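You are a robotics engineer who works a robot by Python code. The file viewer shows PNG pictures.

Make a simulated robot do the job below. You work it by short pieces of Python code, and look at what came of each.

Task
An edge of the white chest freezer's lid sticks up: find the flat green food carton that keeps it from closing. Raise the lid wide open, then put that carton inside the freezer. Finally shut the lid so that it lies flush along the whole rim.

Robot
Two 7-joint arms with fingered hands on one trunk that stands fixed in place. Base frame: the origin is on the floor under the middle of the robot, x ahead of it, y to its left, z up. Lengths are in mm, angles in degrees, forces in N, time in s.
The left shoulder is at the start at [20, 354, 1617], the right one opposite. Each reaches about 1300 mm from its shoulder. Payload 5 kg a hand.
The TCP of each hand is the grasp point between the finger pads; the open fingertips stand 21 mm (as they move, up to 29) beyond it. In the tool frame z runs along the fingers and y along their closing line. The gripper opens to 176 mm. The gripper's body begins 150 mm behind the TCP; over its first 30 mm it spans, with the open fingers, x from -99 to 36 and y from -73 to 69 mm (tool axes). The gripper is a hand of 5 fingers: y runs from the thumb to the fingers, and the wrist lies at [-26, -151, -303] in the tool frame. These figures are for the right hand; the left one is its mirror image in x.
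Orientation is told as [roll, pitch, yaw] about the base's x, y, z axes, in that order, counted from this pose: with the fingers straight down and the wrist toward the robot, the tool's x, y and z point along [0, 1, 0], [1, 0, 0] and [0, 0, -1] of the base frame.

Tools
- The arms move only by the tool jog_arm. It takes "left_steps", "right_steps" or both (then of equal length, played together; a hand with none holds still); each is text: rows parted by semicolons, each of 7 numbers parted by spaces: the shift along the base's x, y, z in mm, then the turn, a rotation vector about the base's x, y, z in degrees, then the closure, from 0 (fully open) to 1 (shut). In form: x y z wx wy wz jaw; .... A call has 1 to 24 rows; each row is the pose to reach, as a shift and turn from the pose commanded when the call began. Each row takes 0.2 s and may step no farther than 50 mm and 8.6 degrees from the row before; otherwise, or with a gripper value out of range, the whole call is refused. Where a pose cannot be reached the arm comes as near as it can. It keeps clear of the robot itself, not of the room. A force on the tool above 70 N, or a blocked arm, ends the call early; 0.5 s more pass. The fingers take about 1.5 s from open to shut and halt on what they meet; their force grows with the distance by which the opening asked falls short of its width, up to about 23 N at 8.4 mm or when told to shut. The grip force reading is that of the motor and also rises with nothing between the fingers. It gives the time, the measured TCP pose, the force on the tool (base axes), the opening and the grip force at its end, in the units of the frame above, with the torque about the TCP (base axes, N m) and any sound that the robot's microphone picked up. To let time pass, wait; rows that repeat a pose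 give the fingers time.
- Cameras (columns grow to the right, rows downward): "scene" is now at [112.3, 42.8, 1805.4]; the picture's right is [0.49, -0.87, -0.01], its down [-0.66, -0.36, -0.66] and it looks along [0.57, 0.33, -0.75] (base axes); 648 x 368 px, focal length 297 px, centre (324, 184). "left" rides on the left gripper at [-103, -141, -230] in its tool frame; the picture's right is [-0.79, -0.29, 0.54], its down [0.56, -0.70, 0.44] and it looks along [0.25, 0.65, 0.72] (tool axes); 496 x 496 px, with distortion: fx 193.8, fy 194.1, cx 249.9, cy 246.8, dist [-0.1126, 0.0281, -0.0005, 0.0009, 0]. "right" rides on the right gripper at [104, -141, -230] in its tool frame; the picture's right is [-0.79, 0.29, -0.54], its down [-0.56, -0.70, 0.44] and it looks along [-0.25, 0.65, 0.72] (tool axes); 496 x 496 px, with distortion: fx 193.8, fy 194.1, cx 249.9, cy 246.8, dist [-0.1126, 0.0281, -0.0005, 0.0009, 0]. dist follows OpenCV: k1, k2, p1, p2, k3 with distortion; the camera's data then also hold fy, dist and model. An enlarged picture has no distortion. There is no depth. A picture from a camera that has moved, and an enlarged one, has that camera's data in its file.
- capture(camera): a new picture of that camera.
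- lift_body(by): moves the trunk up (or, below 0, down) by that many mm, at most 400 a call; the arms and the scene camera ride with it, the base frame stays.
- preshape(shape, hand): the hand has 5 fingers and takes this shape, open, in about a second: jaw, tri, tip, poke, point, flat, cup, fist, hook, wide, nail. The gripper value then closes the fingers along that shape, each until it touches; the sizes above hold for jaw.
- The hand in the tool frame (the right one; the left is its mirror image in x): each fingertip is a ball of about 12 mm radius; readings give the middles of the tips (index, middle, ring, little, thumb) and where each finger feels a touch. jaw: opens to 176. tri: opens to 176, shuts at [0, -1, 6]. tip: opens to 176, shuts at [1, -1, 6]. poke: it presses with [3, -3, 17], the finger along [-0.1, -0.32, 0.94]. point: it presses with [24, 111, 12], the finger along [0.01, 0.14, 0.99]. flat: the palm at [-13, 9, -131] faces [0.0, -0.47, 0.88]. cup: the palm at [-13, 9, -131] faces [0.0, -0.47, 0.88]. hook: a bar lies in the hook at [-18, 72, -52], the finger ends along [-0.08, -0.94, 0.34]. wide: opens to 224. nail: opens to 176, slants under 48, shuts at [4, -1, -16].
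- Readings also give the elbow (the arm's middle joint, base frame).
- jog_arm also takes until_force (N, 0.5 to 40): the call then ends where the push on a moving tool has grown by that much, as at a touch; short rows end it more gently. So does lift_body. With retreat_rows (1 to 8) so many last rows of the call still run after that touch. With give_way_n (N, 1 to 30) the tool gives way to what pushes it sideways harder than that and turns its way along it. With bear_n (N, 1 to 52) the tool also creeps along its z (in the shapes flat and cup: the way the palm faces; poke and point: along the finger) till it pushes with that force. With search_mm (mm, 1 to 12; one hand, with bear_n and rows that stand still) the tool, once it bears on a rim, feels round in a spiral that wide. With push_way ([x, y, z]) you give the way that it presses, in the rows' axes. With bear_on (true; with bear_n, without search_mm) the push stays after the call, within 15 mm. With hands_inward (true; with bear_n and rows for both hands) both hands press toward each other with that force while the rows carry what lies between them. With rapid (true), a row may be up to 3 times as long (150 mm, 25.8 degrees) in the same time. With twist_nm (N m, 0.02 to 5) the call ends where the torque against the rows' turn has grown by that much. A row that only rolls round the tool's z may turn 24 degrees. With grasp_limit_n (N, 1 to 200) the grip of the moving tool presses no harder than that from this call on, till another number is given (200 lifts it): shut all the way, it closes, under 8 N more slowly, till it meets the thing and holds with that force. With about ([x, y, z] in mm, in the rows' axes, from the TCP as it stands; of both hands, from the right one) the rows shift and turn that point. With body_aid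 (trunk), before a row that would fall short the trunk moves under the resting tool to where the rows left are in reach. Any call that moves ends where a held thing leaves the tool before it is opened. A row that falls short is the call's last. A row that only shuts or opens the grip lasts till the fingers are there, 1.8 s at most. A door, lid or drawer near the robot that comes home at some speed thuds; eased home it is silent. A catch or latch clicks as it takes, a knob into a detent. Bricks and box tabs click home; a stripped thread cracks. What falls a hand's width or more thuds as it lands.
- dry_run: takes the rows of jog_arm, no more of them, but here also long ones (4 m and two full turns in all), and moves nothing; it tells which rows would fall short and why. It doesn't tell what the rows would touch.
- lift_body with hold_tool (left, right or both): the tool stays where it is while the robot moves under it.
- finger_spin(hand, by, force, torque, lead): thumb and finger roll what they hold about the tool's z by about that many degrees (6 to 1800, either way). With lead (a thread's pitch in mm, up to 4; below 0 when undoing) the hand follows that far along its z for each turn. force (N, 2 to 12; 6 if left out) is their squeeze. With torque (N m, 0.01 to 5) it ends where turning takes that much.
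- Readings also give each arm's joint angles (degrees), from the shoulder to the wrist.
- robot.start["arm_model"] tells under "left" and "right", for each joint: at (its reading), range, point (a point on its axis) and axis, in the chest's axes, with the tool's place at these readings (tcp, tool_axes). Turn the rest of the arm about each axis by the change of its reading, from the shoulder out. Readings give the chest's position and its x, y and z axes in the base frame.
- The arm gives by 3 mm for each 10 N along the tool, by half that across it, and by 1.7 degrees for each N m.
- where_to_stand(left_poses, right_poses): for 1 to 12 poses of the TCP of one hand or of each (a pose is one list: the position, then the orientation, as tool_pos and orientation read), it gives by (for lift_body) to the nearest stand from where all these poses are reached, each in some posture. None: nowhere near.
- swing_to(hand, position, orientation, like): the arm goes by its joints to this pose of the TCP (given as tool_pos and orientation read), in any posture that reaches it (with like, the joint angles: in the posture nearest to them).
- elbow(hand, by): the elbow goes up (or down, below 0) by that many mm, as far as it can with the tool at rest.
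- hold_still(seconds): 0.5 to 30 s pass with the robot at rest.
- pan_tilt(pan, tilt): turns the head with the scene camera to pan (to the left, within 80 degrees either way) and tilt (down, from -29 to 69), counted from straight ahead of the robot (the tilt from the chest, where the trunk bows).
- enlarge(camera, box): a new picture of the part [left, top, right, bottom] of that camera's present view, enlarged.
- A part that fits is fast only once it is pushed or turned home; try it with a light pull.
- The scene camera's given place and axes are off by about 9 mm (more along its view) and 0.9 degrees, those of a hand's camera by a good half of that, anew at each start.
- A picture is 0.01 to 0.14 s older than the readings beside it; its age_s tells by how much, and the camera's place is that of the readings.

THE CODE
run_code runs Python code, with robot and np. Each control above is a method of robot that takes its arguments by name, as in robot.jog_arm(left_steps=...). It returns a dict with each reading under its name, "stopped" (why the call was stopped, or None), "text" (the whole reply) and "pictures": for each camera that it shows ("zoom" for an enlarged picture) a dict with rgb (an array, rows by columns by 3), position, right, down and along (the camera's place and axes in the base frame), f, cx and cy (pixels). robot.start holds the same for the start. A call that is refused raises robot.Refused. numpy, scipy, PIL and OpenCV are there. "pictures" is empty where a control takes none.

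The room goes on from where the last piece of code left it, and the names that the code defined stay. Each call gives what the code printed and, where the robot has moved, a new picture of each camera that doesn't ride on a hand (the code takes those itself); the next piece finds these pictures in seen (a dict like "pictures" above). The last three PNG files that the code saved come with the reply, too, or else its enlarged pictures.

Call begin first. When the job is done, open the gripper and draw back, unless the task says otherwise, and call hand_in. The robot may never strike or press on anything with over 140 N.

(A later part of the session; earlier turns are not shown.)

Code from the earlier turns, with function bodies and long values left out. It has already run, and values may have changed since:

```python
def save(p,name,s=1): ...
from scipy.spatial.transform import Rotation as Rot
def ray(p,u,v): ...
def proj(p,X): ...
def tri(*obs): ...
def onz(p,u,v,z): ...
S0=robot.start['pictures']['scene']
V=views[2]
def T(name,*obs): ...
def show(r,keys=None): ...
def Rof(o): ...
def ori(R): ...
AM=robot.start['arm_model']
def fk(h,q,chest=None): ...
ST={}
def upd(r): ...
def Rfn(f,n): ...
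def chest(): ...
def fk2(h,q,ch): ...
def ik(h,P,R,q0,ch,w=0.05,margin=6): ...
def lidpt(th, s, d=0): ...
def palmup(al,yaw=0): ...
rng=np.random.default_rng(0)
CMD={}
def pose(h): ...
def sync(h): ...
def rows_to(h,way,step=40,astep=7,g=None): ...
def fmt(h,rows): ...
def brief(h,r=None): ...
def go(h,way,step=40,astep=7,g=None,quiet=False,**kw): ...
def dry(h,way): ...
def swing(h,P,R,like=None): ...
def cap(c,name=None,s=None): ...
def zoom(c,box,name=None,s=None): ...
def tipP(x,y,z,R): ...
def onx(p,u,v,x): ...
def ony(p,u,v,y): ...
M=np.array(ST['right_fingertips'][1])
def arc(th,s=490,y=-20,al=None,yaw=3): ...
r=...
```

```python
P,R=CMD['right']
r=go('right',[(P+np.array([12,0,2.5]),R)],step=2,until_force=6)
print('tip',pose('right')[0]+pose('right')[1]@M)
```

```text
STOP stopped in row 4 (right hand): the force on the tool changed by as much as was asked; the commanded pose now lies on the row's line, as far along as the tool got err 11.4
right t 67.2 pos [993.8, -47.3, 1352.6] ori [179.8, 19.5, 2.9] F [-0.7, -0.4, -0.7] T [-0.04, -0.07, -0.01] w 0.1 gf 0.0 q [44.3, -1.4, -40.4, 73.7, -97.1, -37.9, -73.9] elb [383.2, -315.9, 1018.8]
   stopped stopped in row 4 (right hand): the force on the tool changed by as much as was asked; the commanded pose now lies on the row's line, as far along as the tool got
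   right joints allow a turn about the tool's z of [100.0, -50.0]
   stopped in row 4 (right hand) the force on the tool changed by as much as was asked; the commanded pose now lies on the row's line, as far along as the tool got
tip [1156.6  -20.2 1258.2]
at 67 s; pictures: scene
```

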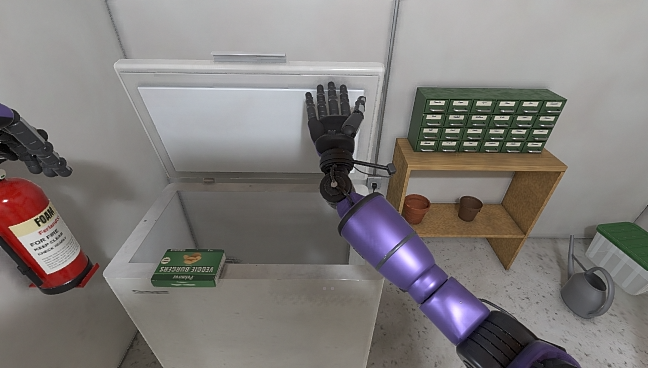

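```python
R=palmup(9,3)
r=go('right',[tipP(1100,-25,1250,R)],step=15,quiet=True)
r=go('right',[tipP(850,-200,1200,R)],step=35)
robot.pan_tilt(pan=15,tilt=38)
V3=cap('scene')
Zk=zoom('scene',[190,150,430,290],'a.png')
L3=cap('left','b.png')
```

```text
right t 71.0 pos [688.1, -226.3, 1296.4] ori [179.8, 19.0, 3.4] F [-0.6, -0.4, 1.3] T [0.04, -0.2, -0.05] w 0.1 gf 0.2 q [13.4, 26.1, -41.1, 123.2, -87.9, -44.3, -87.1] elb [150.1, -553.6, 923.5]
   right joints allow a turn about the tool's z of [210.0, -150.0]
at 72 s; pictures: scene, a.png, b.png
```

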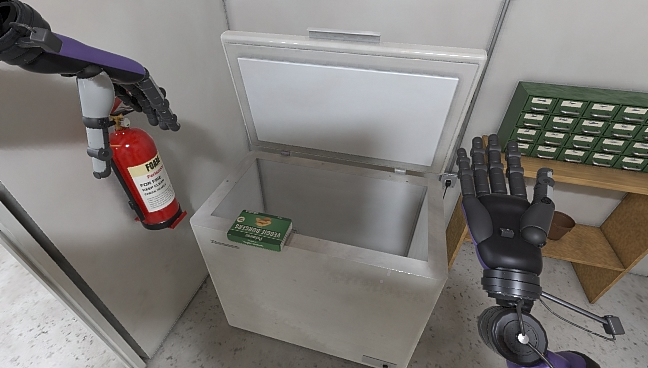

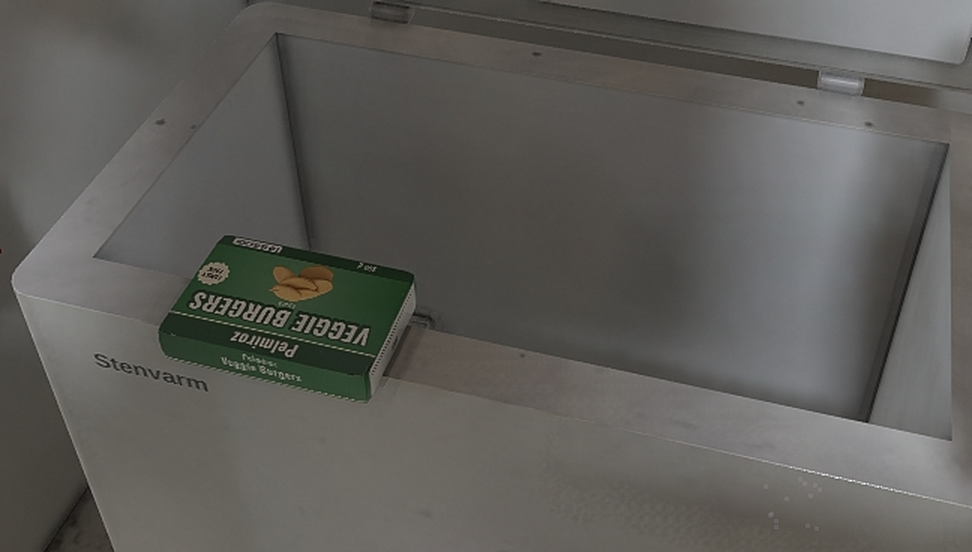

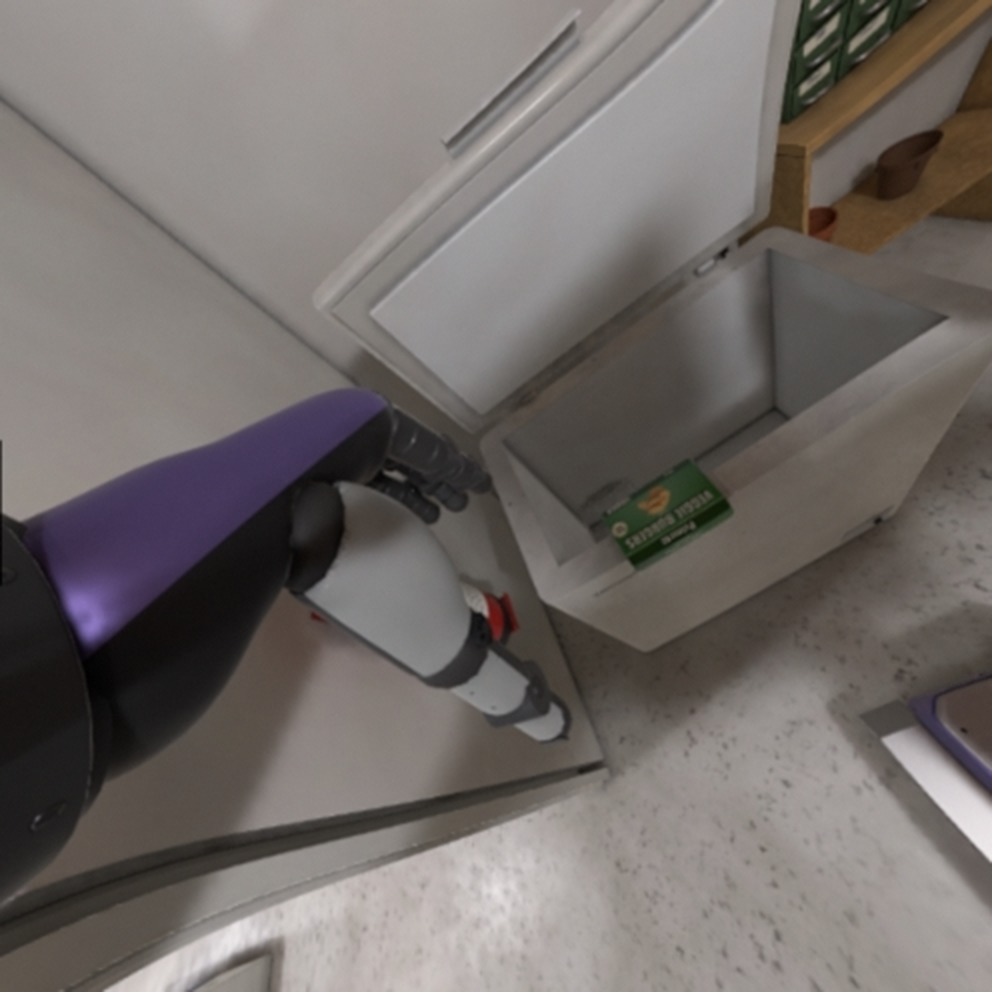

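```python
sync('left')
way=[([760,420,1150],Rof([0,5,0])),([900,380,1050],Rof([0,12,0]))]
dry('left',way)
r=go('left',way,step=30)
L4=cap('left','a.png')
```

```text
every row is in reach
left fingertips at the last pose, as now bent (base frame): [[994.0, 368.0, 1024.0], [994.0, 398.0, 1023.0], [997.0, 427.0, 1030.0], [1000.0, 454.0, 1062.0], [798.0, 380.0, 1067.0]]
left t 76.3 pos [899.3, 379.6, 1050.5] ori [-0.6, 11.6, -0.3] F [0.8, 0.4, 0.1] T [0.03, -0.05, -0.02] w 175.9 gf 0.0 q [-60.1, 145.3, 44.7, 82.7, 100.1, -46.6, 43.1] elb [412.3, 617.0, 1545.5]
   left joints allow a turn about the tool's z of [40.0, -10.0]
at 76 s; pictures: scene, a.png
```

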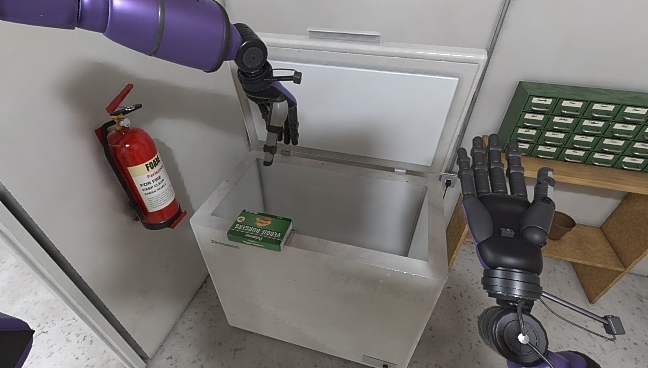

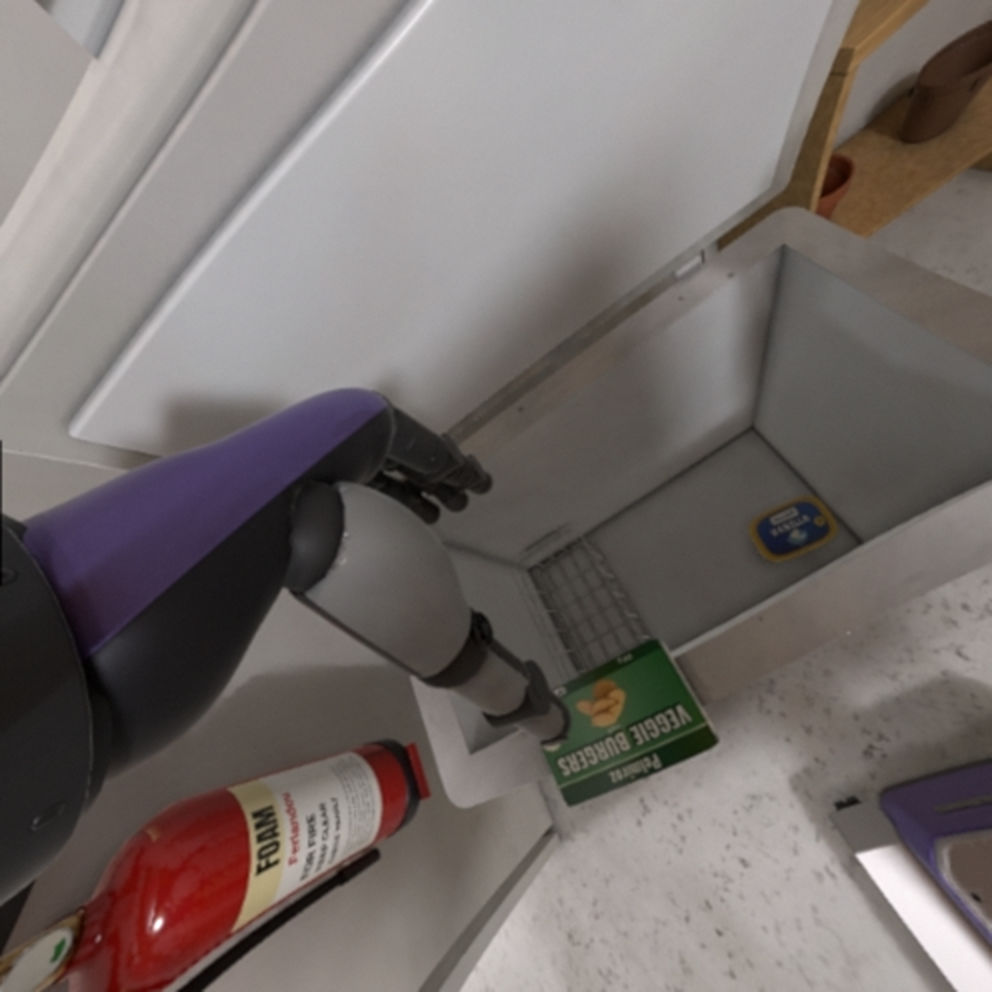

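```python
Zl=zoom('left',[240,190,450,400],'a.png')
Zm=zoom('left',[255,300,375,420],'b.png')
T('inner back right top',(L4,783/2,246/2),(L3,769/2,249/2),(Zk,948/1.5,143/1.5))
T('floor back right',(L4,753/2,428/2),(L3,775/2,408/2))
T('inner front left top',(L4,470/2,753/2),(Zk,94/1.5,258/1.5),(L3,559/2,565/2))
T('inner front right top',(Zk,951/1.5,439/1.5),(L3,949/2,318/2))
T('inner back left top',(Zk,277/1.5,33/1.5),(L3,503/2,441/2))
print(ony(L4,753/2,428/2,-140),onx(L4,753/2,428/2,1200),onx(L4,528/2,569/2,1200),ony(L4,528/2,569/2,645))
```

```text
inner back right top [1196.6 -142.8  766.5] [1.3, 1.9, 1.4]
floor back right [1183.4 -134.2  167.2] [0.6, 0.6]
inner front left top [796.4 644.9 777.5] [1.3, 4.5, 4.0]
inner front right top [ 797.5 -144.5  767. ] [1.5, 1.5]
inner back left top [1172.5  632.1  791.7] [0.6, 0.6]
[1189.4 -140.   149.5] [1200.  -151.6  117.4] [1200.   646.2  149.6] [1198.7  645.   153.3]
at 76 s; pictures: a.png, b.png
```

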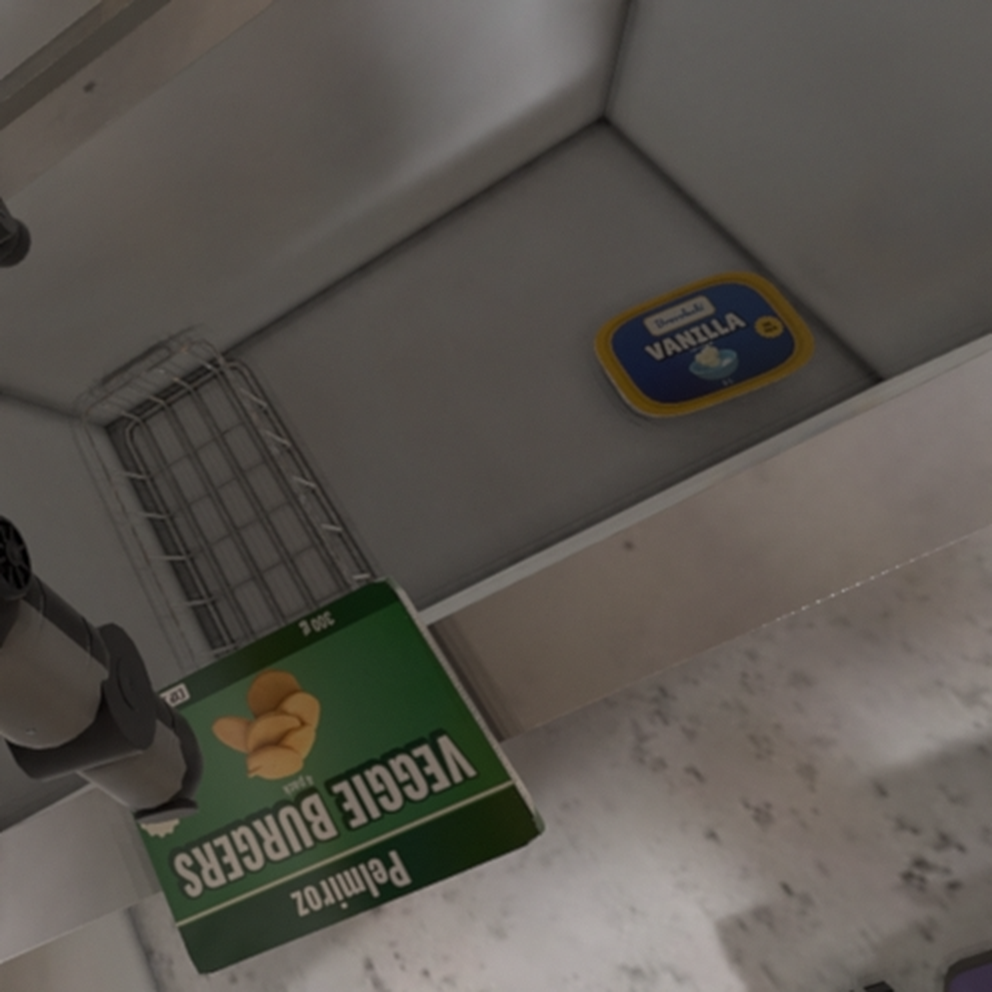

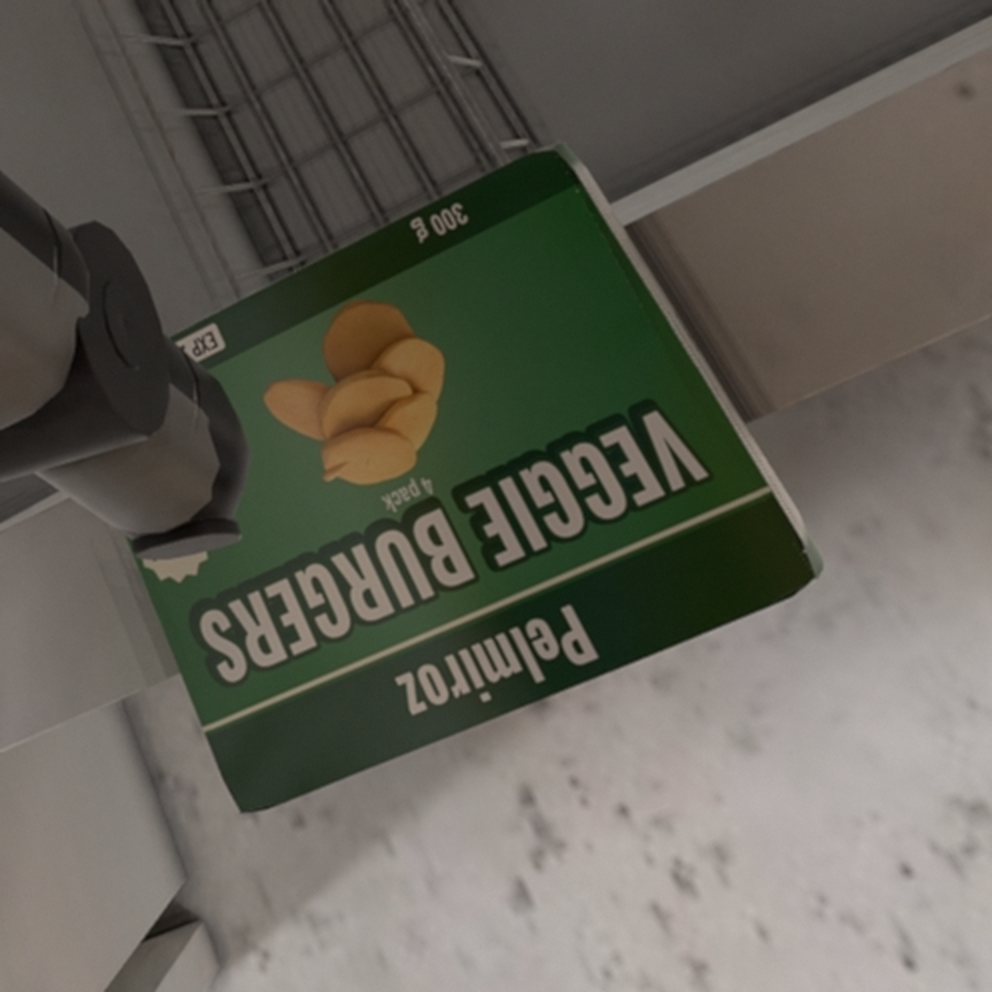

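```python
for zz,pitch in((1200,-60),(1000,-60),(850,-60),(700,-55),(500,-45),(300,-35)):
    best=None
    for x in range(1100,1700,25):
        w=robot.where_to_stand(left_poses=[[x,354,zz,0,pitch,0]])
        if w.get('by') is None: break
        best=(x,w['by'])
    print(zz,best)
print(ST['trunk travel left (down, up)'],ST['chest position'])
print('tub',onz(Zl,610/2,330/2,220),onz(Zl,750/2,272/2,220),onz(Zl,812/2,355/2,220),onz(Zl,650/2,415/2,220))
print('basket',onz(Zl,225/2,358/2,155),onz(Zl,125/2,425/2,155),onx(Zl,195/2,325/2,1180),onx(Zl,80/2,400/2,1180))
for nm,(u,v) in dict(BR=(560,146),FR=(812,575),FL=(245,812)).items(): print(nm,onz(Zm,u/2,v/2,810))
T('carton BR',(Zm,560/2,148/2),(Zk,414/1.5,273/1.5))
T('carton FL',(Zm,243/2,810/2),(Zk,160/1.5,329/1.5))
T('carton FR',(Zm,810/2,575/2),(Zk,369/1.5,376/1.5))
print('BL',onz(Zk,224/1.5,235/1.5,810),onz(Zk,414/1.5,273/1.5,810),onz(Zk,160/1.5,329/1.5,810),onz(Zk,369/1.5,376/1.5,810))
```

```text
1200 (1300, -300.0)
1000 (1350, -500.0)
850 (1375, -500.0)
700 (1350, -500.0)
500 (1325, -500.0)
300 (1250, -500.0)
[-524.0, 277.0] [25.0, -0.1, 1364.1]
tub [956.9  38.8 220. ] [ 939.2 -103.7  220. ] [842.3 -87.6 220. ] [862.5  66.  220. ]
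basket [1187.   435.7  155. ] [1181.   616.3  155. ] [1180.   420.4  346.8] [1180.   600.3  343.4]
BR [822.  332.4 810. ]
FR [702.7 335.7 810. ]
FL [701.9 519.6 810. ]
carton BR [821.7 332.1 810.9] [0.6, 0.6]
carton FL [702.8 519.2 811.2] [0.1, 0.1]
carton FR [703.5 332.7 807. ] [4.0, 4.0]
BL [823.7 520.6 810. ] [822.6 331.9 810. ] [703.7 519.8 810. ] [701.9 327.4 810. ]
at 76 s; pictures: scene
```

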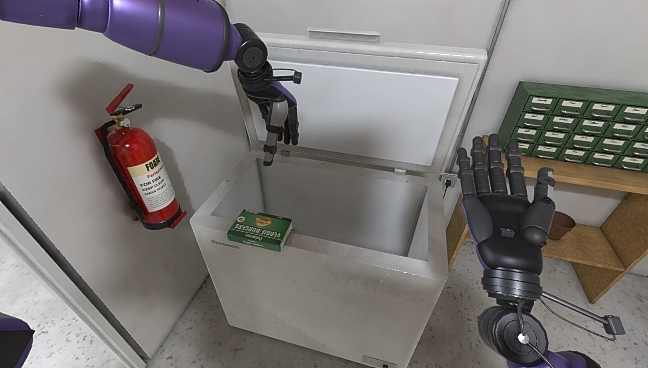

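```python
def chest_at(x,z,p):
    C=Rot.from_euler('y',p,degrees=True).as_matrix();return (np.array([x,0,z],float),C.T.tolist())
def fam(h,P,R,ch,n=40):
    out=[]
    for i in range(n):
        q0=np.array([rng.uniform(*x) for x in AM[h]['range']])
        q,e=ik(h,np.array(P,float),R,q0,ch,w=0.01)
        if e<2: out.append((q,fk2(h,q,ch)[2][3]))
    out.sort(key=lambda a:-a[1][2])
    for q,el in out: print(q,el)
    return out
print('grasp');o=fam('left',[763,490,800],Rof([0,0,0]),chest_at(25,1150,2),25)
print('deep');o=fam('left',[1000,250,430],Rof([0,20,0]),chest_at(125,860,15),25)
```

```text
grasp
[-37.4 141.    9.5 112.8  59.9 -21.3  85.8] [ 294.6  663.4 1434.1]
[ -37.4  141.     9.5  112.8 -120.1   21.3  -94.2] [ 294.6  663.4 1434.1]
[-39.8 133.6  16.7 112.8  63.4 -28.5  76.5] [ 279.1  708.1 1393.4]
[ 127.6   60.6 -141.   112.8 -116.3   44.  -116.4] [ 251.9  777.8 1284.9]
[ 127.6   60.6 -141.   112.8 -116.3   44.  -116.4] [ 251.9  777.8 1284.9]
[ 126.1   61.6 -138.7  112.8   63.6  -45.1   62.8] [ 250.2  781.4 1276.1]
[ 105.5   67.9 -112.   112.8   61.2  -55.4   55.8] [ 238.1  803.6 1191.4]
[ 103.2   68.2 -109.3  112.8   61.   -56.2   55.3] [ 237.3  804.6 1184.1]
[ 87.9  69.2 -90.8 112.8  59.2 -61.5  51.7] [ 233.3  807.5 1137.9]
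[ 78.9  68.9 -80.  112.8  58.1 -64.5  49.7] [ 231.7  806.8 1111.4]
[ 63.   66.7 -60.4 112.8  55.6 -70.2  45.7] [ 230.1  800.  1059.5]
[  31.    31.9   -3.6  112.8   31.7 -100.4   15. ] [264.8 616.2 800. ]
[  32.5   11.    11.7  112.8   12.6 -109.    -6.6] [306.8 457.  752.1]
deep
[ 124.    16.5 -141.    69.6  -64.    45.4 -139. ] [588.2 473.6 998.9]
[ 124.    16.5 -141.    69.6  -64.    45.4 -139. ] [588.2 473.6 998.9]
[ 120.7   19.9 -133.    69.6  -72.4   50.  -136.5] [588.1 498.3 973.3]
[ 115.7   23.4 -122.1   69.6  -82.1   56.2 -134.8] [586.9 524.1 935.9]
[ 113.7   24.5 -118.    69.6   94.6  -58.5   45.5] [586.2 531.7 921.3]
[ 111.6   25.5 -113.9   69.6  -88.6   60.7 -134.4] [585.4 538.2 906.2]
[ 79.3  22.  -53.1  69.6  48.2 -90.9  34.4] [561.3 513.8 682. ]
[  66.8  -17.    16.7   69.6  -23.7 -100.8   -9.1] [525.2 218.1 597.4]
[  68.1    8.   -22.8   69.6   20.1 -101.7   18.5] [543.2 409.7 596.4]
[  68.1    8.   -22.8   69.6   20.  -101.7   18.5] [543.2 409.6 596.4]
[  65.6  -11.9    8.5   69.6  -15.  -102.7   -3.7] [527.6 256.2 584.4]
[  65.7   -0.1   -9.6   69.6    5.5 -103.7    9.3] [535.6 346.6 579.2]
[  65.2   -5.8   -1.    69.6   -4.4 -103.8    3. ] [531.3 303.  577.4]
at 76 s; pictures: none, as the robot has not moved
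```

```python
P,R=CMD['right']
def rx(a): return Rot.from_euler('x',a,degrees=True).as_matrix()
def ry(a): return Rot.from_euler('y',a,degrees=True).as_matrix()
def rz(a): return Rot.from_euler('z',a,degrees=True).as_matrix()
Rd=Rof([0,-35,0])
Ra=rx(-60)@R;Rb=rx(-120)@R
way=[(np.array([750,-250,1280.]),Ra),(np.array([780,-330,1230.]),Rb),(np.array([780,-480,1200.]),Rd)]
dry('right',way)
```

```text
right hand would fall short: row 3 (row 3: the arm would meet the robot's body; short by 69.0 mm and 135.0 degrees; another posture of the arm reaches the last pose; with body_aid the robot looks for a place from which the rows are in reach)
right fingertips at the last pose, as now bent (base frame): [[896.0, -460.0, 1331.0], [915.0, -499.0, 1333.0], [899.0, -537.0, 1331.0], [855.0, -576.0, 1329.0], [817.0, -409.0, 1325.0]]
at 76 s; pictures: scene
```

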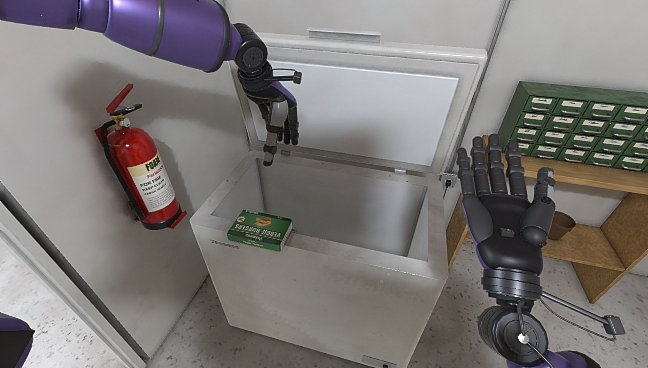

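```python
r=go('right',way[:2],step=30,astep=7)
dry('right',way[2:])
```

```text
right t 82.4 pos [781.5, -329.1, 1230.2] ori [60.7, -6.2, -17.0] F [-1.2, 0.5, 2.2] T [-0.11, -0.02, -0.1] w 0.1 gf 0.1 q [41.0, 70.9, -34.1, 121.5, -119.3, 33.8, -93.2] elb [166.8, -816.0, 1244.4]
   right joints allow a turn about the tool's z of [330.0, -20.0]
every row is in reach
right fingertips at the last pose, as now bent (base frame): [[896.0, -460.0, 1331.0], [915.0, -499.0, 1332.0], [899.0, -537.0, 1331.0], [855.0, -576.0, 1329.0], [817.0, -409.0, 1325.0]]
at 82 s; pictures: scene
```

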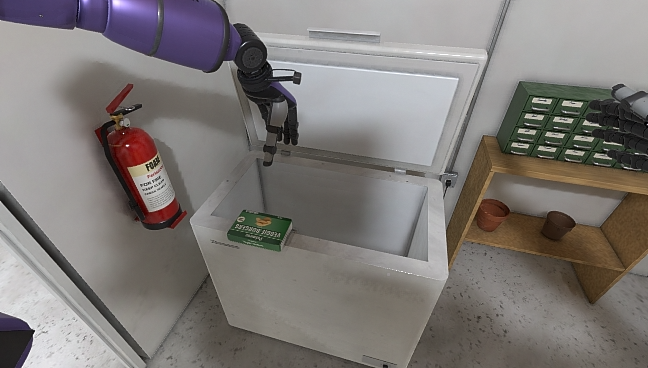

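```python
r=go('right',way[2:],step=30,astep=7)
r=go('left',[([700,480,1100],Rof([0,0,0]))],step=30)
robot.pan_tilt(pan=-45,tilt=40);cap('scene','a.png')
robot.pan_tilt(pan=25,tilt=35)
q0=np.array(ST['left_joint angles']);P,R=CMD['left']
o=fam('left',P,R,chest(),25)
```

```text
right t 84.7 pos [781.8, -477.8, 1200.6] ori [0.2, -33.9, -0.1] F [0.6, -0.4, -0.5] T [0.01, 0.03, -0.01] w 0.1 gf 0.1 q [48.3, 75.6, -41.1, 130.8, -152.6, 57.9, -116.9] elb [153.4, -828.6, 1283.8]
   right joints allow a turn about the tool's z of [310.0, -30.0]
left t 87.5 pos [696.5, 480.7, 1101.7] ori [-0.2, -0.6, 0.0] F [0.1, 0.1, -0.1] T [-0.01, -0.02, -0.01] w 175.9 gf 0.1 q [-33.7, 115.5, 30.6, 123.1, 69.0, -49.4, 62.6] elb [184.1, 793.8, 1534.5]
   left joints allow a turn about the tool's z of [200.0, -130.0]
[-22.2 141.    4.7 122.   72.2 -23.5  76.1] [ 210.9  666.1 1707.3]
[ -22.2  141.     4.7  122.  -107.8   23.5 -103.9] [ 210.9  666.1 1707.3]
[-23.7 133.   10.9 122.   73.  -31.7  70.6] [ 200.6  714.6 1662.4]
[-27.6 124.1  19.9 122.   72.3 -41.2  65.6] [ 192.4  760.5 1601.9]
[ 139.7   66.7 -141.   122.    69.9  -53.8   59.8] [ 188.1  803.7 1508.9]
[ 139.7   66.7 -141.   122.  -110.1   53.8 -120.2] [ 188.1  803.6 1508.9]
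[ 139.7   66.7 -141.   122.  -110.1   53.8 -120.2] [ 188.1  803.6 1508.9]
[ 122.7   71.9 -120.1  122.  -112.2   61.6 -123.8] [ 189.5  818.8 1445.5]
[ 105.8   73.7 -100.5  122.  -113.8   66.9 -126.3] [ 192.2  823.3 1401.7]
[ 65.7  70.9 -54.2 122.   61.7 -78.7  47.7] [ 203.6  816.1 1301.1]
[ 48.7  63.9 -32.4 122.   57.5 -87.5  42.5] [ 217.2  793.9 1226.8]
[  42.4   57.9  -22.5  122.  -126.    93.5 -141.5] [ 229.   769.8 1178. ]
at 91 s; pictures: scene, a.png
```

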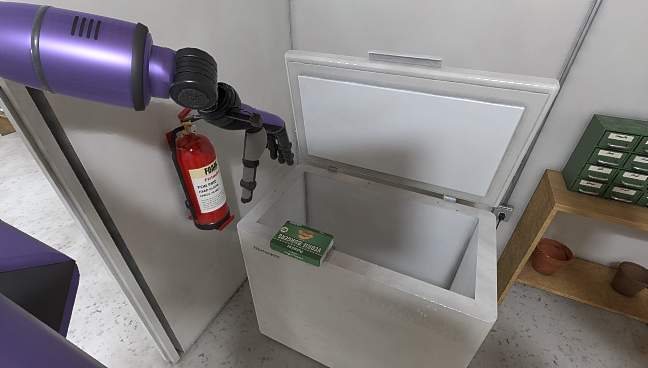

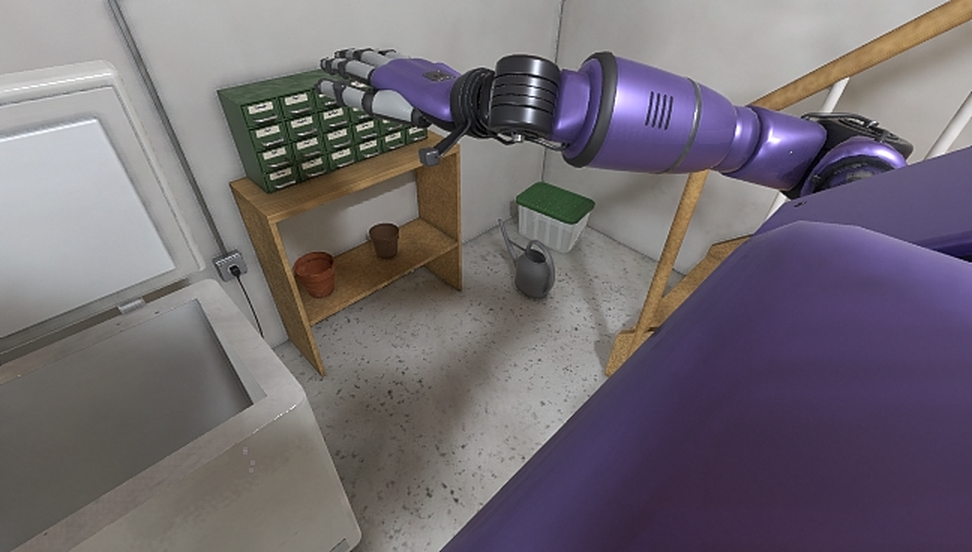

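```python
print('stair foot',onz(V,553,327,0))
P,R=np.array([650,420,1120.]),Rof([0,0,0])
qT,e=ik('left',P,R,np.array([105.8,73.7,-100.5,122,66.2,-66.9,53.7]),chest());print(qT,e)
for t in np.linspace(0,1,9):
    p,Rr,pts=fk2('left',q0+(qT-q0)*t,chest());print(p,ori(Rr),pts[3],pts[5])
```

```text
stair foot [  557.2 -1287.5     0. ]
[107.8  72.  -99.2 130.4  65.8 -72.9  62.6] 0.012293740264409362
[ 698.   480.7 1103.1] [-0.2 -1.3 -0.1] [ 180.5  796.8 1536.2] [ 519.2  508.5 1410.6]
[ 673.   572.8 1120.8] [-0.2 -2.4  8.6] [ 109.1  820.  1525.6] [ 486.   572.3 1424.7]
[ 645.   621.8 1118. ] [-2.9 -2.3 14.9] [  57.5  837.5 1489.7] [ 456.6  614.8 1420.8]
[ 627.5  627.3 1102. ] [-6.6 -1.  18. ] [  33.5  848.8 1440.5] [ 440.   631.6 1405.5]
[ 624.4  597.  1085.4] [-10.1   0.6  17.7] [  39.1  853.7 1392.1] [ 439.3  622.5 1389.4]
[ 631.1  544.3 1077.9] [-12.    1.6  14.4] [  69.9  852.4 1357.7] [ 450.6  591.4 1382.1]
[ 640.1  486.4 1082.6] [-11.3   1.7   9.4] [ 116.4  845.4 1347.5] [ 465.6  545.3 1388.2]
[ 646.5  440.2 1097.4] [-7.3  1.1  4.1] [ 165.6  833.6 1366.1] [ 476.2  493.6 1406.3]
[ 650.  420. 1120.] [-0.  0. -0.] [ 204.   817.9 1412.5] [ 478.3  446.3 1431.6]
at 91 s; pictures: none, as the robot has not moved
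```

```python
P,R=np.array([660,260,1120.]),Rof([0,0,0])
r=go('left',[(P,R)],step=35)
q0=np.array(ST['left_joint angles'])
qT,e=ik('left',P,R,np.array([107.8,62,-99.2,125,65.8,-72.9,72.6]),chest());print(qT,e)
path=[fk2('left',q0+(qT-q0)*t,chest()) for t in np.linspace(0,1,9)]
print(np.array([np.r_[p[0],p[2][3]] for p in path]))
if max(p[0][1] for p in path)<480:
    try: r=swing('left',P,R,qT)
    except robot.Refused as ex: print(ex)
```

```text
left t 92.8 pos [654.8, 262.1, 1122.0] ori [0.5, -0.4, 0.1] F [0.7, -0.7, 0.3] T [0.06, 0.09, 0.0] w 175.9 gf 0.0 q [-41.1, 139.0, 44.2, 131.3, 66.9, -56.6, 94.4] elb [309.6, 664.6, 1637.2]
   left joints allow a turn about the tool's z of [140.0, -50.0]
[107.8  52.1 -99.5 129.7  63.5 -78.9  81.3] 0.013686825600351064
[[ 655.1  262.  1121.8  306.9  661.7 1638.1]
 [ 675.8  457.5 1185.   181.7  736.1 1645.8]
 [ 646.6  588.7 1199.8   79.3  794.8 1594.6]
 [ 618.6  634.6 1166.9   25.8  834.2 1505.2]
 [ 618.2  598.1 1119.6   32.9  852.1 1409.1]
 [ 637.2  503.4 1090.6   94.2  848.2 1339.3]
 [ 653.3  389.2 1088.2  187.4  823.9 1320.2]
 [ 657.1  297.1 1100.6  281.3  781.7 1361.1]
 [ 660.   260.  1120.   345.2  725.2 1454.7]]
at 93 s; pictures: scene
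```

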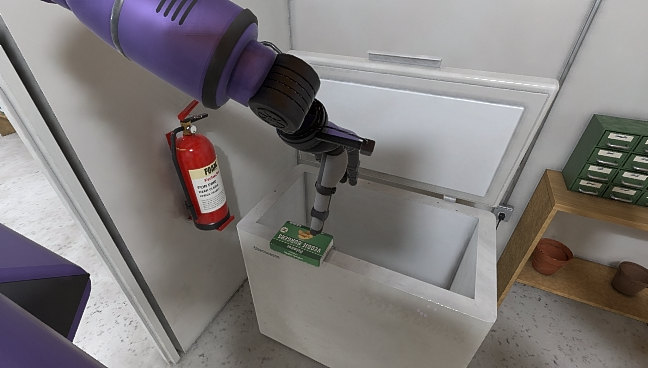

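```python
V4=seen['scene']
T('lever tip',(V,45,111),(S0,236,76),(V3,131,85),(V4,195,102))
T('neck',(V,55,152),(V3,125,122),(V4,192,129))
Pa,Ra=np.array([540,480,1330.]),Rof([0,0,-20])
q0=np.array(ST['left_joint angles'])
qa,e=ik('left',Pa,Ra,np.array([-10,105,20,130,80,-65,50.]),chest());print(qa,e)
qb,e=ik('left',Pa,Ra,np.array([100,80,-95,130,80,-75,50.]),chest());print(qb,e)
path=[fk2('left',qa+(qb-qa)*t,chest()) for t in np.linspace(0,1,9)]
print(np.array([np.r_[p[0],p[0]+p[1]@[75,100,0],p[2][3]] for p in path]))
```

```text
lever tip [ 914.9  914.5 1194.6] [9.0, 8.6, 11.0, 24.1]
neck [ 805.7  867.8 1126.5] [1.1, 2.5, 2.7]
[  1.4 101.3  32.  125.8 104.6 -73.9  23.5] 0.03171205542809383
[117.3  83.5 -78.3 125.8  99.4 -84.7  25.8] 0.02517113631329114
[[ 540.   480.  1330.   659.6  516.3 1330.    52.8  839.3 1482. ]
 [ 532.8  505.4 1328.7  650.5  547.6 1328.2   33.1  844.8 1461.1]
 [ 528.   519.6 1324.8  644.3  565.2 1323.2   23.8  848.9 1437.4]
 [ 526.2  523.4 1320.1  642.1  570.1 1317.2   24.8  851.7 1415. ]
 [ 527.4  518.8 1316.5  643.6  564.6 1312.7   34.5  853.  1397.4]
 [ 530.5  508.7 1315.4  647.6  552.1 1311.2   50.6  852.8 1387.2]
 [ 534.4  496.4 1317.2  652.5  537.  1313.6   69.6  851.4 1386.2]
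 [ 537.8  485.7 1322.2  656.9  523.7 1320.    87.9  848.9 1395. ]
 [ 540.   480.  1330.   659.6  516.3 1330.   101.8  845.5 1412.7]]
at 93 s; pictures: none, as the robot has not moved
```

```python
dry('left',[(Pa,Ra)])
r=go('left',[(Pa,Ra)],step=30)
q0=np.array(ST['left_joint angles']);Pa,Ra=CMD['left']
qb,e=ik('left',Pa,Ra,qb,chest())
path=[fk2('left',q0+(qb-q0)*t,chest()) for t in np.linspace(0,1,9)]
print(np.array([np.r_[p[0],p[0]+p[1]@[75,100,0],p[2][3]] for p in path]))
if max(p[0][1] for p in path)<600:
    try: r=swing('left',Pa,Ra,qb)
    except robot.Refused as ex: print(ex)
```

```text
every row is in reach
left fingertips at the last pose, as now bent (base frame): [[628.0, 435.0, 1325.0], [638.0, 463.0, 1324.0], [649.0, 490.0, 1331.0], [655.0, 516.0, 1363.0], [443.0, 514.0, 1326.0]]
left t 96.2 pos [538.1, 480.4, 1331.5] ori [-0.4, -0.3, -20.3] F [0.4, -0.3, 0.1] T [0.02, 0.02, -0.01] w 175.9 gf 0.0 q [-7.1, 98.2, 42.9, 127.4, 102.7, -76.5, 25.1] elb [64.8, 846.1, 1455.2]
   left joints allow a turn about the tool's z of [190.0, -150.0]
[[ 533.4  472.  1330.7  653.2  507.5 1332.5   61.8  844.2 1457.3]
 [ 528.5  495.1 1329.4  646.6  536.  1330.6   44.4  847.9 1442.1]
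 [ 525.3  508.6 1326.   642.3  552.7 1326.    36.   850.7 1423.8]
 [ 524.7  513.  1322.   641.3  558.1 1320.6   36.6  852.4 1406. ]
 [ 526.5  509.8 1318.8  643.4  554.1 1316.4   45.   853.  1392.2]
 [ 530.   501.5 1317.7  647.6  543.8 1314.8   59.   852.5 1385. ]
 [ 534.   491.5 1319.2  652.5  531.3 1316.5   75.3  850.9 1386.1]
 [ 537.6  483.2 1323.3  656.9  520.7 1321.6   90.5  848.5 1395.9]
 [ 540.   480.  1330.   659.6  516.3 1330.   101.2  845.5 1413.5]]
left t 106.4 pos [540.0, 479.9, 1330.4] ori [-0.1, 0.0, -19.9] F [0.7, -0.4, 0.2] T [0.04, 0.03, -0.01] w 176.0 gf 0.2 q [110.3, 83.7, -71.0, 127.5, 98.3, -84.5, 27.2] elb [106.8, 847.2, 1408.8]
at 106 s; pictures: scene
```

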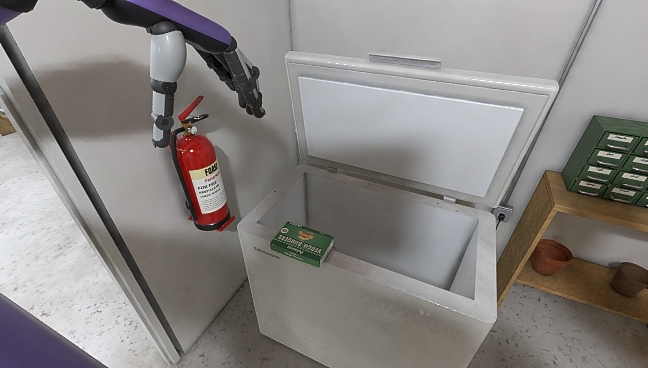

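```python
r=go('left',[([830,300,1450],Rof([0,-25,0]))],step=35)
for by in (-200,-150,-100,-70):
    r=upd(robot.lift_body(by=by));print(r['stopped'],r['chest position'],r['chest axes'][0],r['trunk travel left (down, up)']);brief('left');brief('right')
    if ST['left_tool_pos'][2]<990 or r['stopped']: break
sync('left');sync('right')
```

```text
left t 109.0 pos [829.6, 298.2, 1448.2] ori [0.6, -24.2, -0.1] F [-0.4, -0.5, 1.0] T [0.18, -0.04, 0.11] w 176.0 gf 0.1 q [113.8, 49.2, -79.6, 111.2, 58.8, -81.0, 61.8] elb [349.0, 708.9, 1507.3]
   left joints allow a turn about the tool's z of [200.0, -140.0]
None [46.9, 1.2, 1164.8] [0.9913, -0.0001, -0.1316] [-324.0, 477.0]
left t 111.9 pos [829.6, 301.9, 1251.0] ori [0.3, -25.1, -0.2] F [-0.1, -0.3, 1.6] T [0.0, 0.01, -0.03] w 176.0 gf 0.0 q [92.9, 40.5, -44.1, 114.5, 45.7, -99.8, 49.5] elb [447.6, 658.7, 1163.3]
right t 111.9 pos [780.4, -478.5, 1002.3] ori [0.3, -33.6, 0.0] F [-0.6, -0.3, 0.3] T [-0.02, 0.03, -0.04] w 0.1 gf 0.1 q [45.7, 76.1, -31.8, 133.5, -151.4, 59.4, -118.1] elb [163.2, -832.9, 1073.5]
None [78.5, 1.0, 1014.7] [0.9636, -0.0001, -0.2672] [-174.0, 627.0]
left t 114.2 pos [828.3, 301.9, 1102.3] ori [0.2, -25.1, 0.0] F [0.3, -0.4, 1.0] T [0.05, 0.04, 0.0] w 176.0 gf 0.1 q [91.6, 30.5, -28.0, 118.3, 36.4, -112.4, 40.1] elb [516.2, 592.5, 942.0]
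right t 114.2 pos [779.4, -479.0, 852.5] ori [0.3, -33.8, 0.0] F [-0.8, 0.5, 0.1] T [0.03, -0.03, 0.06] w 0.1 gf 0.0 q [45.7, 79.3, -24.2, 137.6, -151.1, 59.7, -116.1] elb [166.9, -842.1, 936.4]
the arm was blocked (right forearm on something outside, right, 0.83 m up); the commanded pose is now the measured one [91.2, -0.4, 968.2] [0.9476, 0.0, -0.3195] [-127.0, 674.0]
left t 115.5 pos [832.9, 299.0, 1039.1] ori [-0.2, -25.1, -0.1] F [0.6, -0.7, -2.0] T [0.0, 0.02, -0.01] w 176.0 gf 0.0 q [90.8, 27.5, -24.1, 120.6, 32.7, -114.9, 37.1] elb [536.8, 572.7, 864.2]
right t 115.5 pos [777.5, -476.7, 801.9] ori [0.2, -34.3, -0.2] F [3.1, 0.2, 1.5] T [-0.12, 0.59, 0.09] w 0.1 gf 0.1 q [43.3, 81.3, -20.7, 139.8, -154.0, 58.9, -112.6] elb [164.2, -845.2, 895.8]
at 115 s; hardest press of base, trunk or arm so far: 98 N; pictures: scene
```

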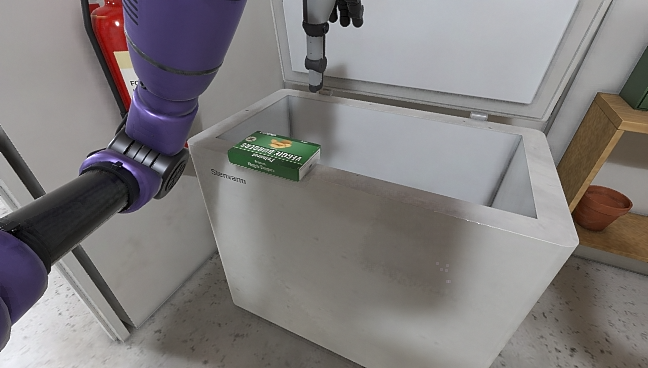

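```python
Qhit=(np.array(ST['right_joint angles']),chest())
print(np.array(fk2('right',*Qhit)[2]))
r=upd(robot.lift_body(by=180));print(r['stopped'],r['chest position']);brief('left');brief('right')
sync('left');sync('right')
robot.pan_tilt(pan=-65,tilt=35);W1=cap('scene','a.png')
W2=cap('right','b.png')
```

```text
[[  88.4 -268.9  969.6]
 [  88.3 -354.6  969.6]
 [  98.1 -502.7  949.1]
 [ 157.3 -846.1  904.6]
 [ 274.2 -751.6  927.5]
 [ 459.8 -504.3  977.8]
 [ 512.1 -504.1  961.1]]
the arm was blocked (right forearm on something outside, right, 0.83 m up); the commanded pose is now the measured one [91.7, -0.2, 968.1]
left t 116.0 pos [833.4, 300.3, 1038.4] ori [0.1, -25.0, 0.0] F [1.5, -0.4, -0.8] T [0.02, 0.04, 0.01] w 176.0 gf 0.1 q [91.0, 27.6, -24.1, 120.5, 32.7, -114.9, 37.1] elb [537.3, 569.8, 865.7]
right t 116.0 pos [779.2, -476.9, 796.0] ori [0.7, -34.0, -0.2] F [-0.1, -0.3, -0.3] T [-0.01, -0.03, -0.03] w 0.1 gf 0.1 q [43.3, 81.0, -21.0, 139.4, -153.6, 58.7, -113.0] elb [168.1, -843.4, 895.7]
at 118 s; hardest press of base, trunk or arm so far: 98 N; pictures: scene, a.png, b.png
```

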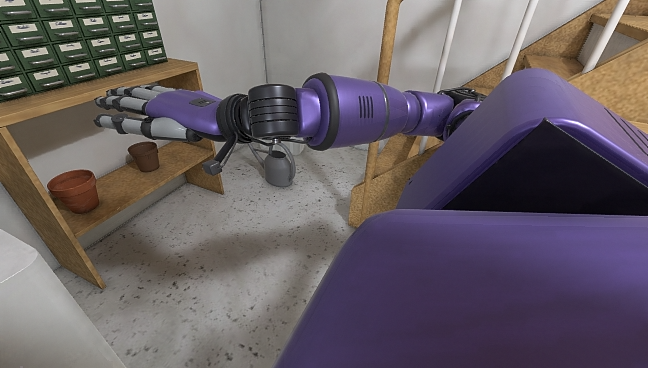

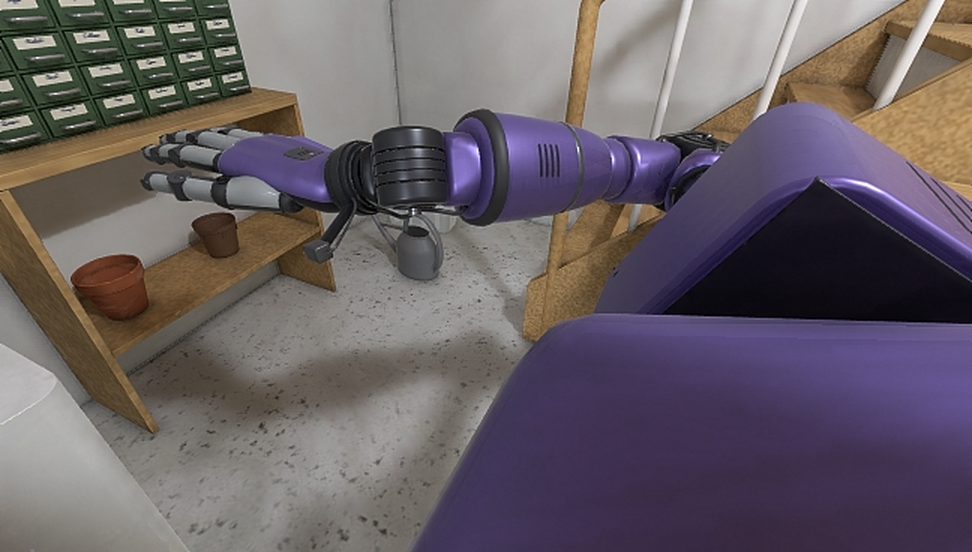

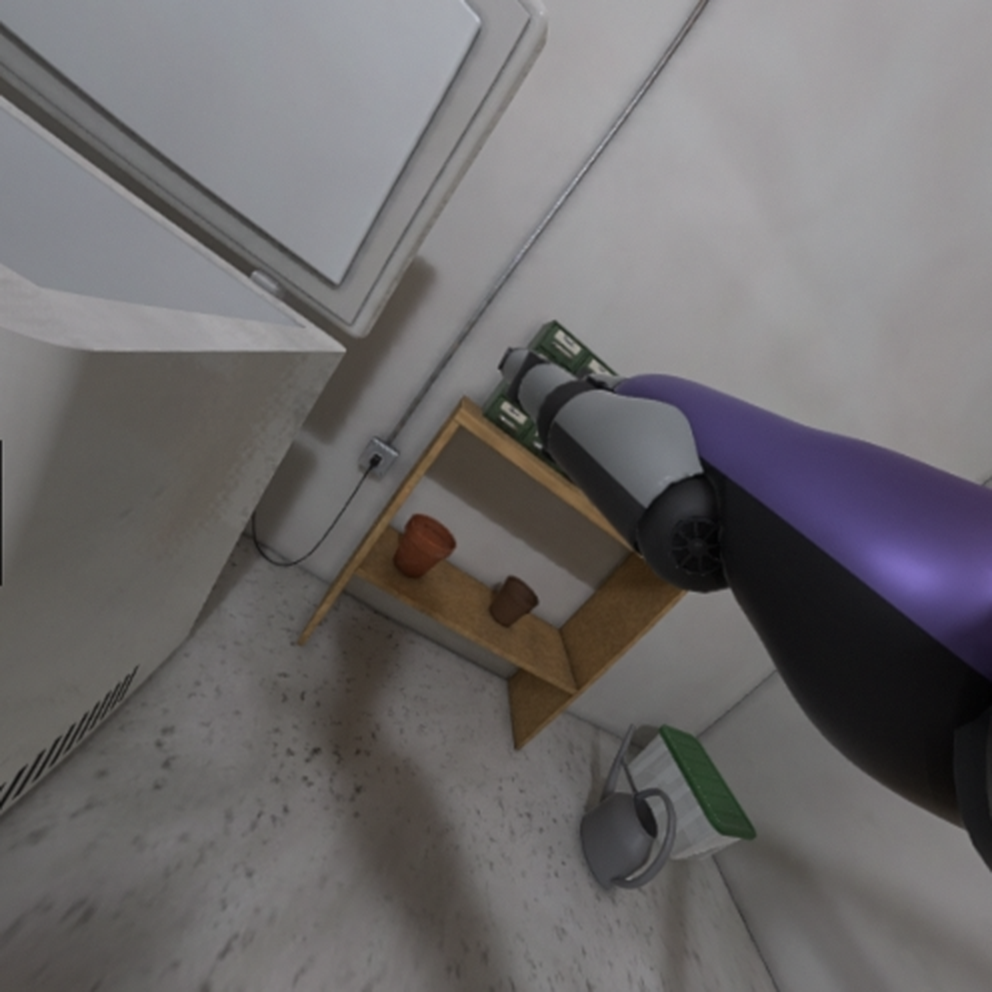

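```python
print('foot',onz(W1,351,227,0),onz(V,555,327,0))
Zs=zoom('scene',[380,20,600,190],'a.png')
robot.pan_tilt(pan=-80,tilt=20);W3=cap('scene','b.png')
print(W1['position'],W3['position'])
for y in(-900,-950,-1000,-1100):
    print(y,'newel',ony(W1,390,50,y),ony(W1,370,170,y),'bal1',ony(W1,456,5,y),ony(W1,436,90,y),'bal2',ony(W1,532,5,y),ony(W1,505,75,y),'bal3',ony(W1,622,5,y),ony(W1,585,70,y))
print(proj(W1,[168,-843,896]),proj(W3,[168,-843,896]))
r=upd(robot.hold_still(seconds=0.5));print(r['text'])
```

```text
foot [  559.  -1272.9     0. ] [  557.2 -1298.8     0. ]
[ 190.6  -88.3 1167.9] [ 167.6 -102.5 1194.9]
-900 newel [ 381.7 -900.  1010.3] [ 395.7 -900.   643. ] bal1 [ 248.9 -900.  1114.7] [ 249.6 -900.   927.6] bal2 [ 105.1 -900.  1121. ] [ 108.7 -900.   982.8] bal3 [ -38.1 -900.  1127.2] [ -31.7 -900.  1010.8]
-950 newel [ 393.4 -950.  1000.6] [ 408.3 -950.   610.7] bal1 [ 252.5 -950.  1111.5] [ 253.2 -950.   912.8] bal2 [  99.8 -950.  1118.1] [ 103.7 -950.   971.4] bal3 [ -52.2 -950.  1124.7] [ -45.4 -950.  1001.1]
-1000 newel [  405.2 -1000.    990.9] [  420.9 -1000.    578.4] bal1 [  256.1 -1000.   1108.2] [  256.9 -1000.    898. ] bal2 [   94.5 -1000.   1115.2] [   98.7 -1000.    960. ] bal3 [  -66.2 -1000.   1122.2] [  -59.1 -1000.    991.4]
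-1100 newel [  428.7 -1100.    971.5] [  446.2 -1100.    513.7] bal1 [  263.3 -1100.   1101.6] [  264.1 -1100.    868.4] bal2 [   84.  -1100.   1109.4] [   88.6 -1100.    937.2] bal3 [  -94.4 -1100.   1117.1] [  -86.5 -1100.    972. ]
[464.8 115. ] [371.1 195.3]
time: 119.8
left_tool_pos: [832.2, 300.5, 1038.2]
left_orientation: [0.1, -25.0, 0.0]
left_wrist_force: [-0.6, 0.0, -0.4]
left_mean force: [-0.29, 0.22, 0.18]
left_wrist_torque: [-0.01, -0.03, -0.02]
left_grip_width: 176.0
left_gripper_force: 0.1
left_shape: jaw
left_fingertips: [[-11.1, 99.6, 5.4], [19.1, 100.3, 7.3], [47.8, 100.9, 0.5], [74.8, 98.3, -32.0], [-0.2, -100.8, 3.8]]
left_joint angles: [90.9, 27.5, -24.1, 120.6, 32.7, -115.0, 37.1]
left_elbow: [537.0, 573.9, 864.3]
right_tool_pos: [779.3, -477.5, 797.1]
right_orientation: [0.0, -33.7, 0.0]
right_wrist_force: [-0.2, -0.3, -0.2]
right_mean force: [0.35, -0.15, -0.12]
right_wrist_torque: [0.01, 0.01, 0.0]
right_grip_width: 0.1
right_gripper_force: 0.0
right_shape: flat
right_fingertips: [[19.3, 169.0, -43.1], [-18.8, 185.3, -33.8], [-57.1, 170.9, -41.6], [-96.1, 133.2, -64.7], [70.9, 99.2, -81.6]]
right_joint angles: [43.7, 80.8, -21.2, 139.4, -153.4, 59.1, -113.6]
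right_elbow: [169.1, -843.3, 899.5]
the right forearm leant on something, up to 22 N
trunk travel left (down, up): [-128.0, 673.0]
chest position: [91.7, 1.7, 968.4]
chest axes: [[0.9478, -0.0003, -0.319], [0.0, 1.0, -0.0009], [0.319, 0.0008, 0.9478]]
head pan, tilt: [-79.9, 20.1]
hardest press of base, trunk or arm so far: 98 N
stops so far: 2
at 120 s; hardest press of base, trunk or arm so far: 98 N; pictures: scene, a.png, b.png
```

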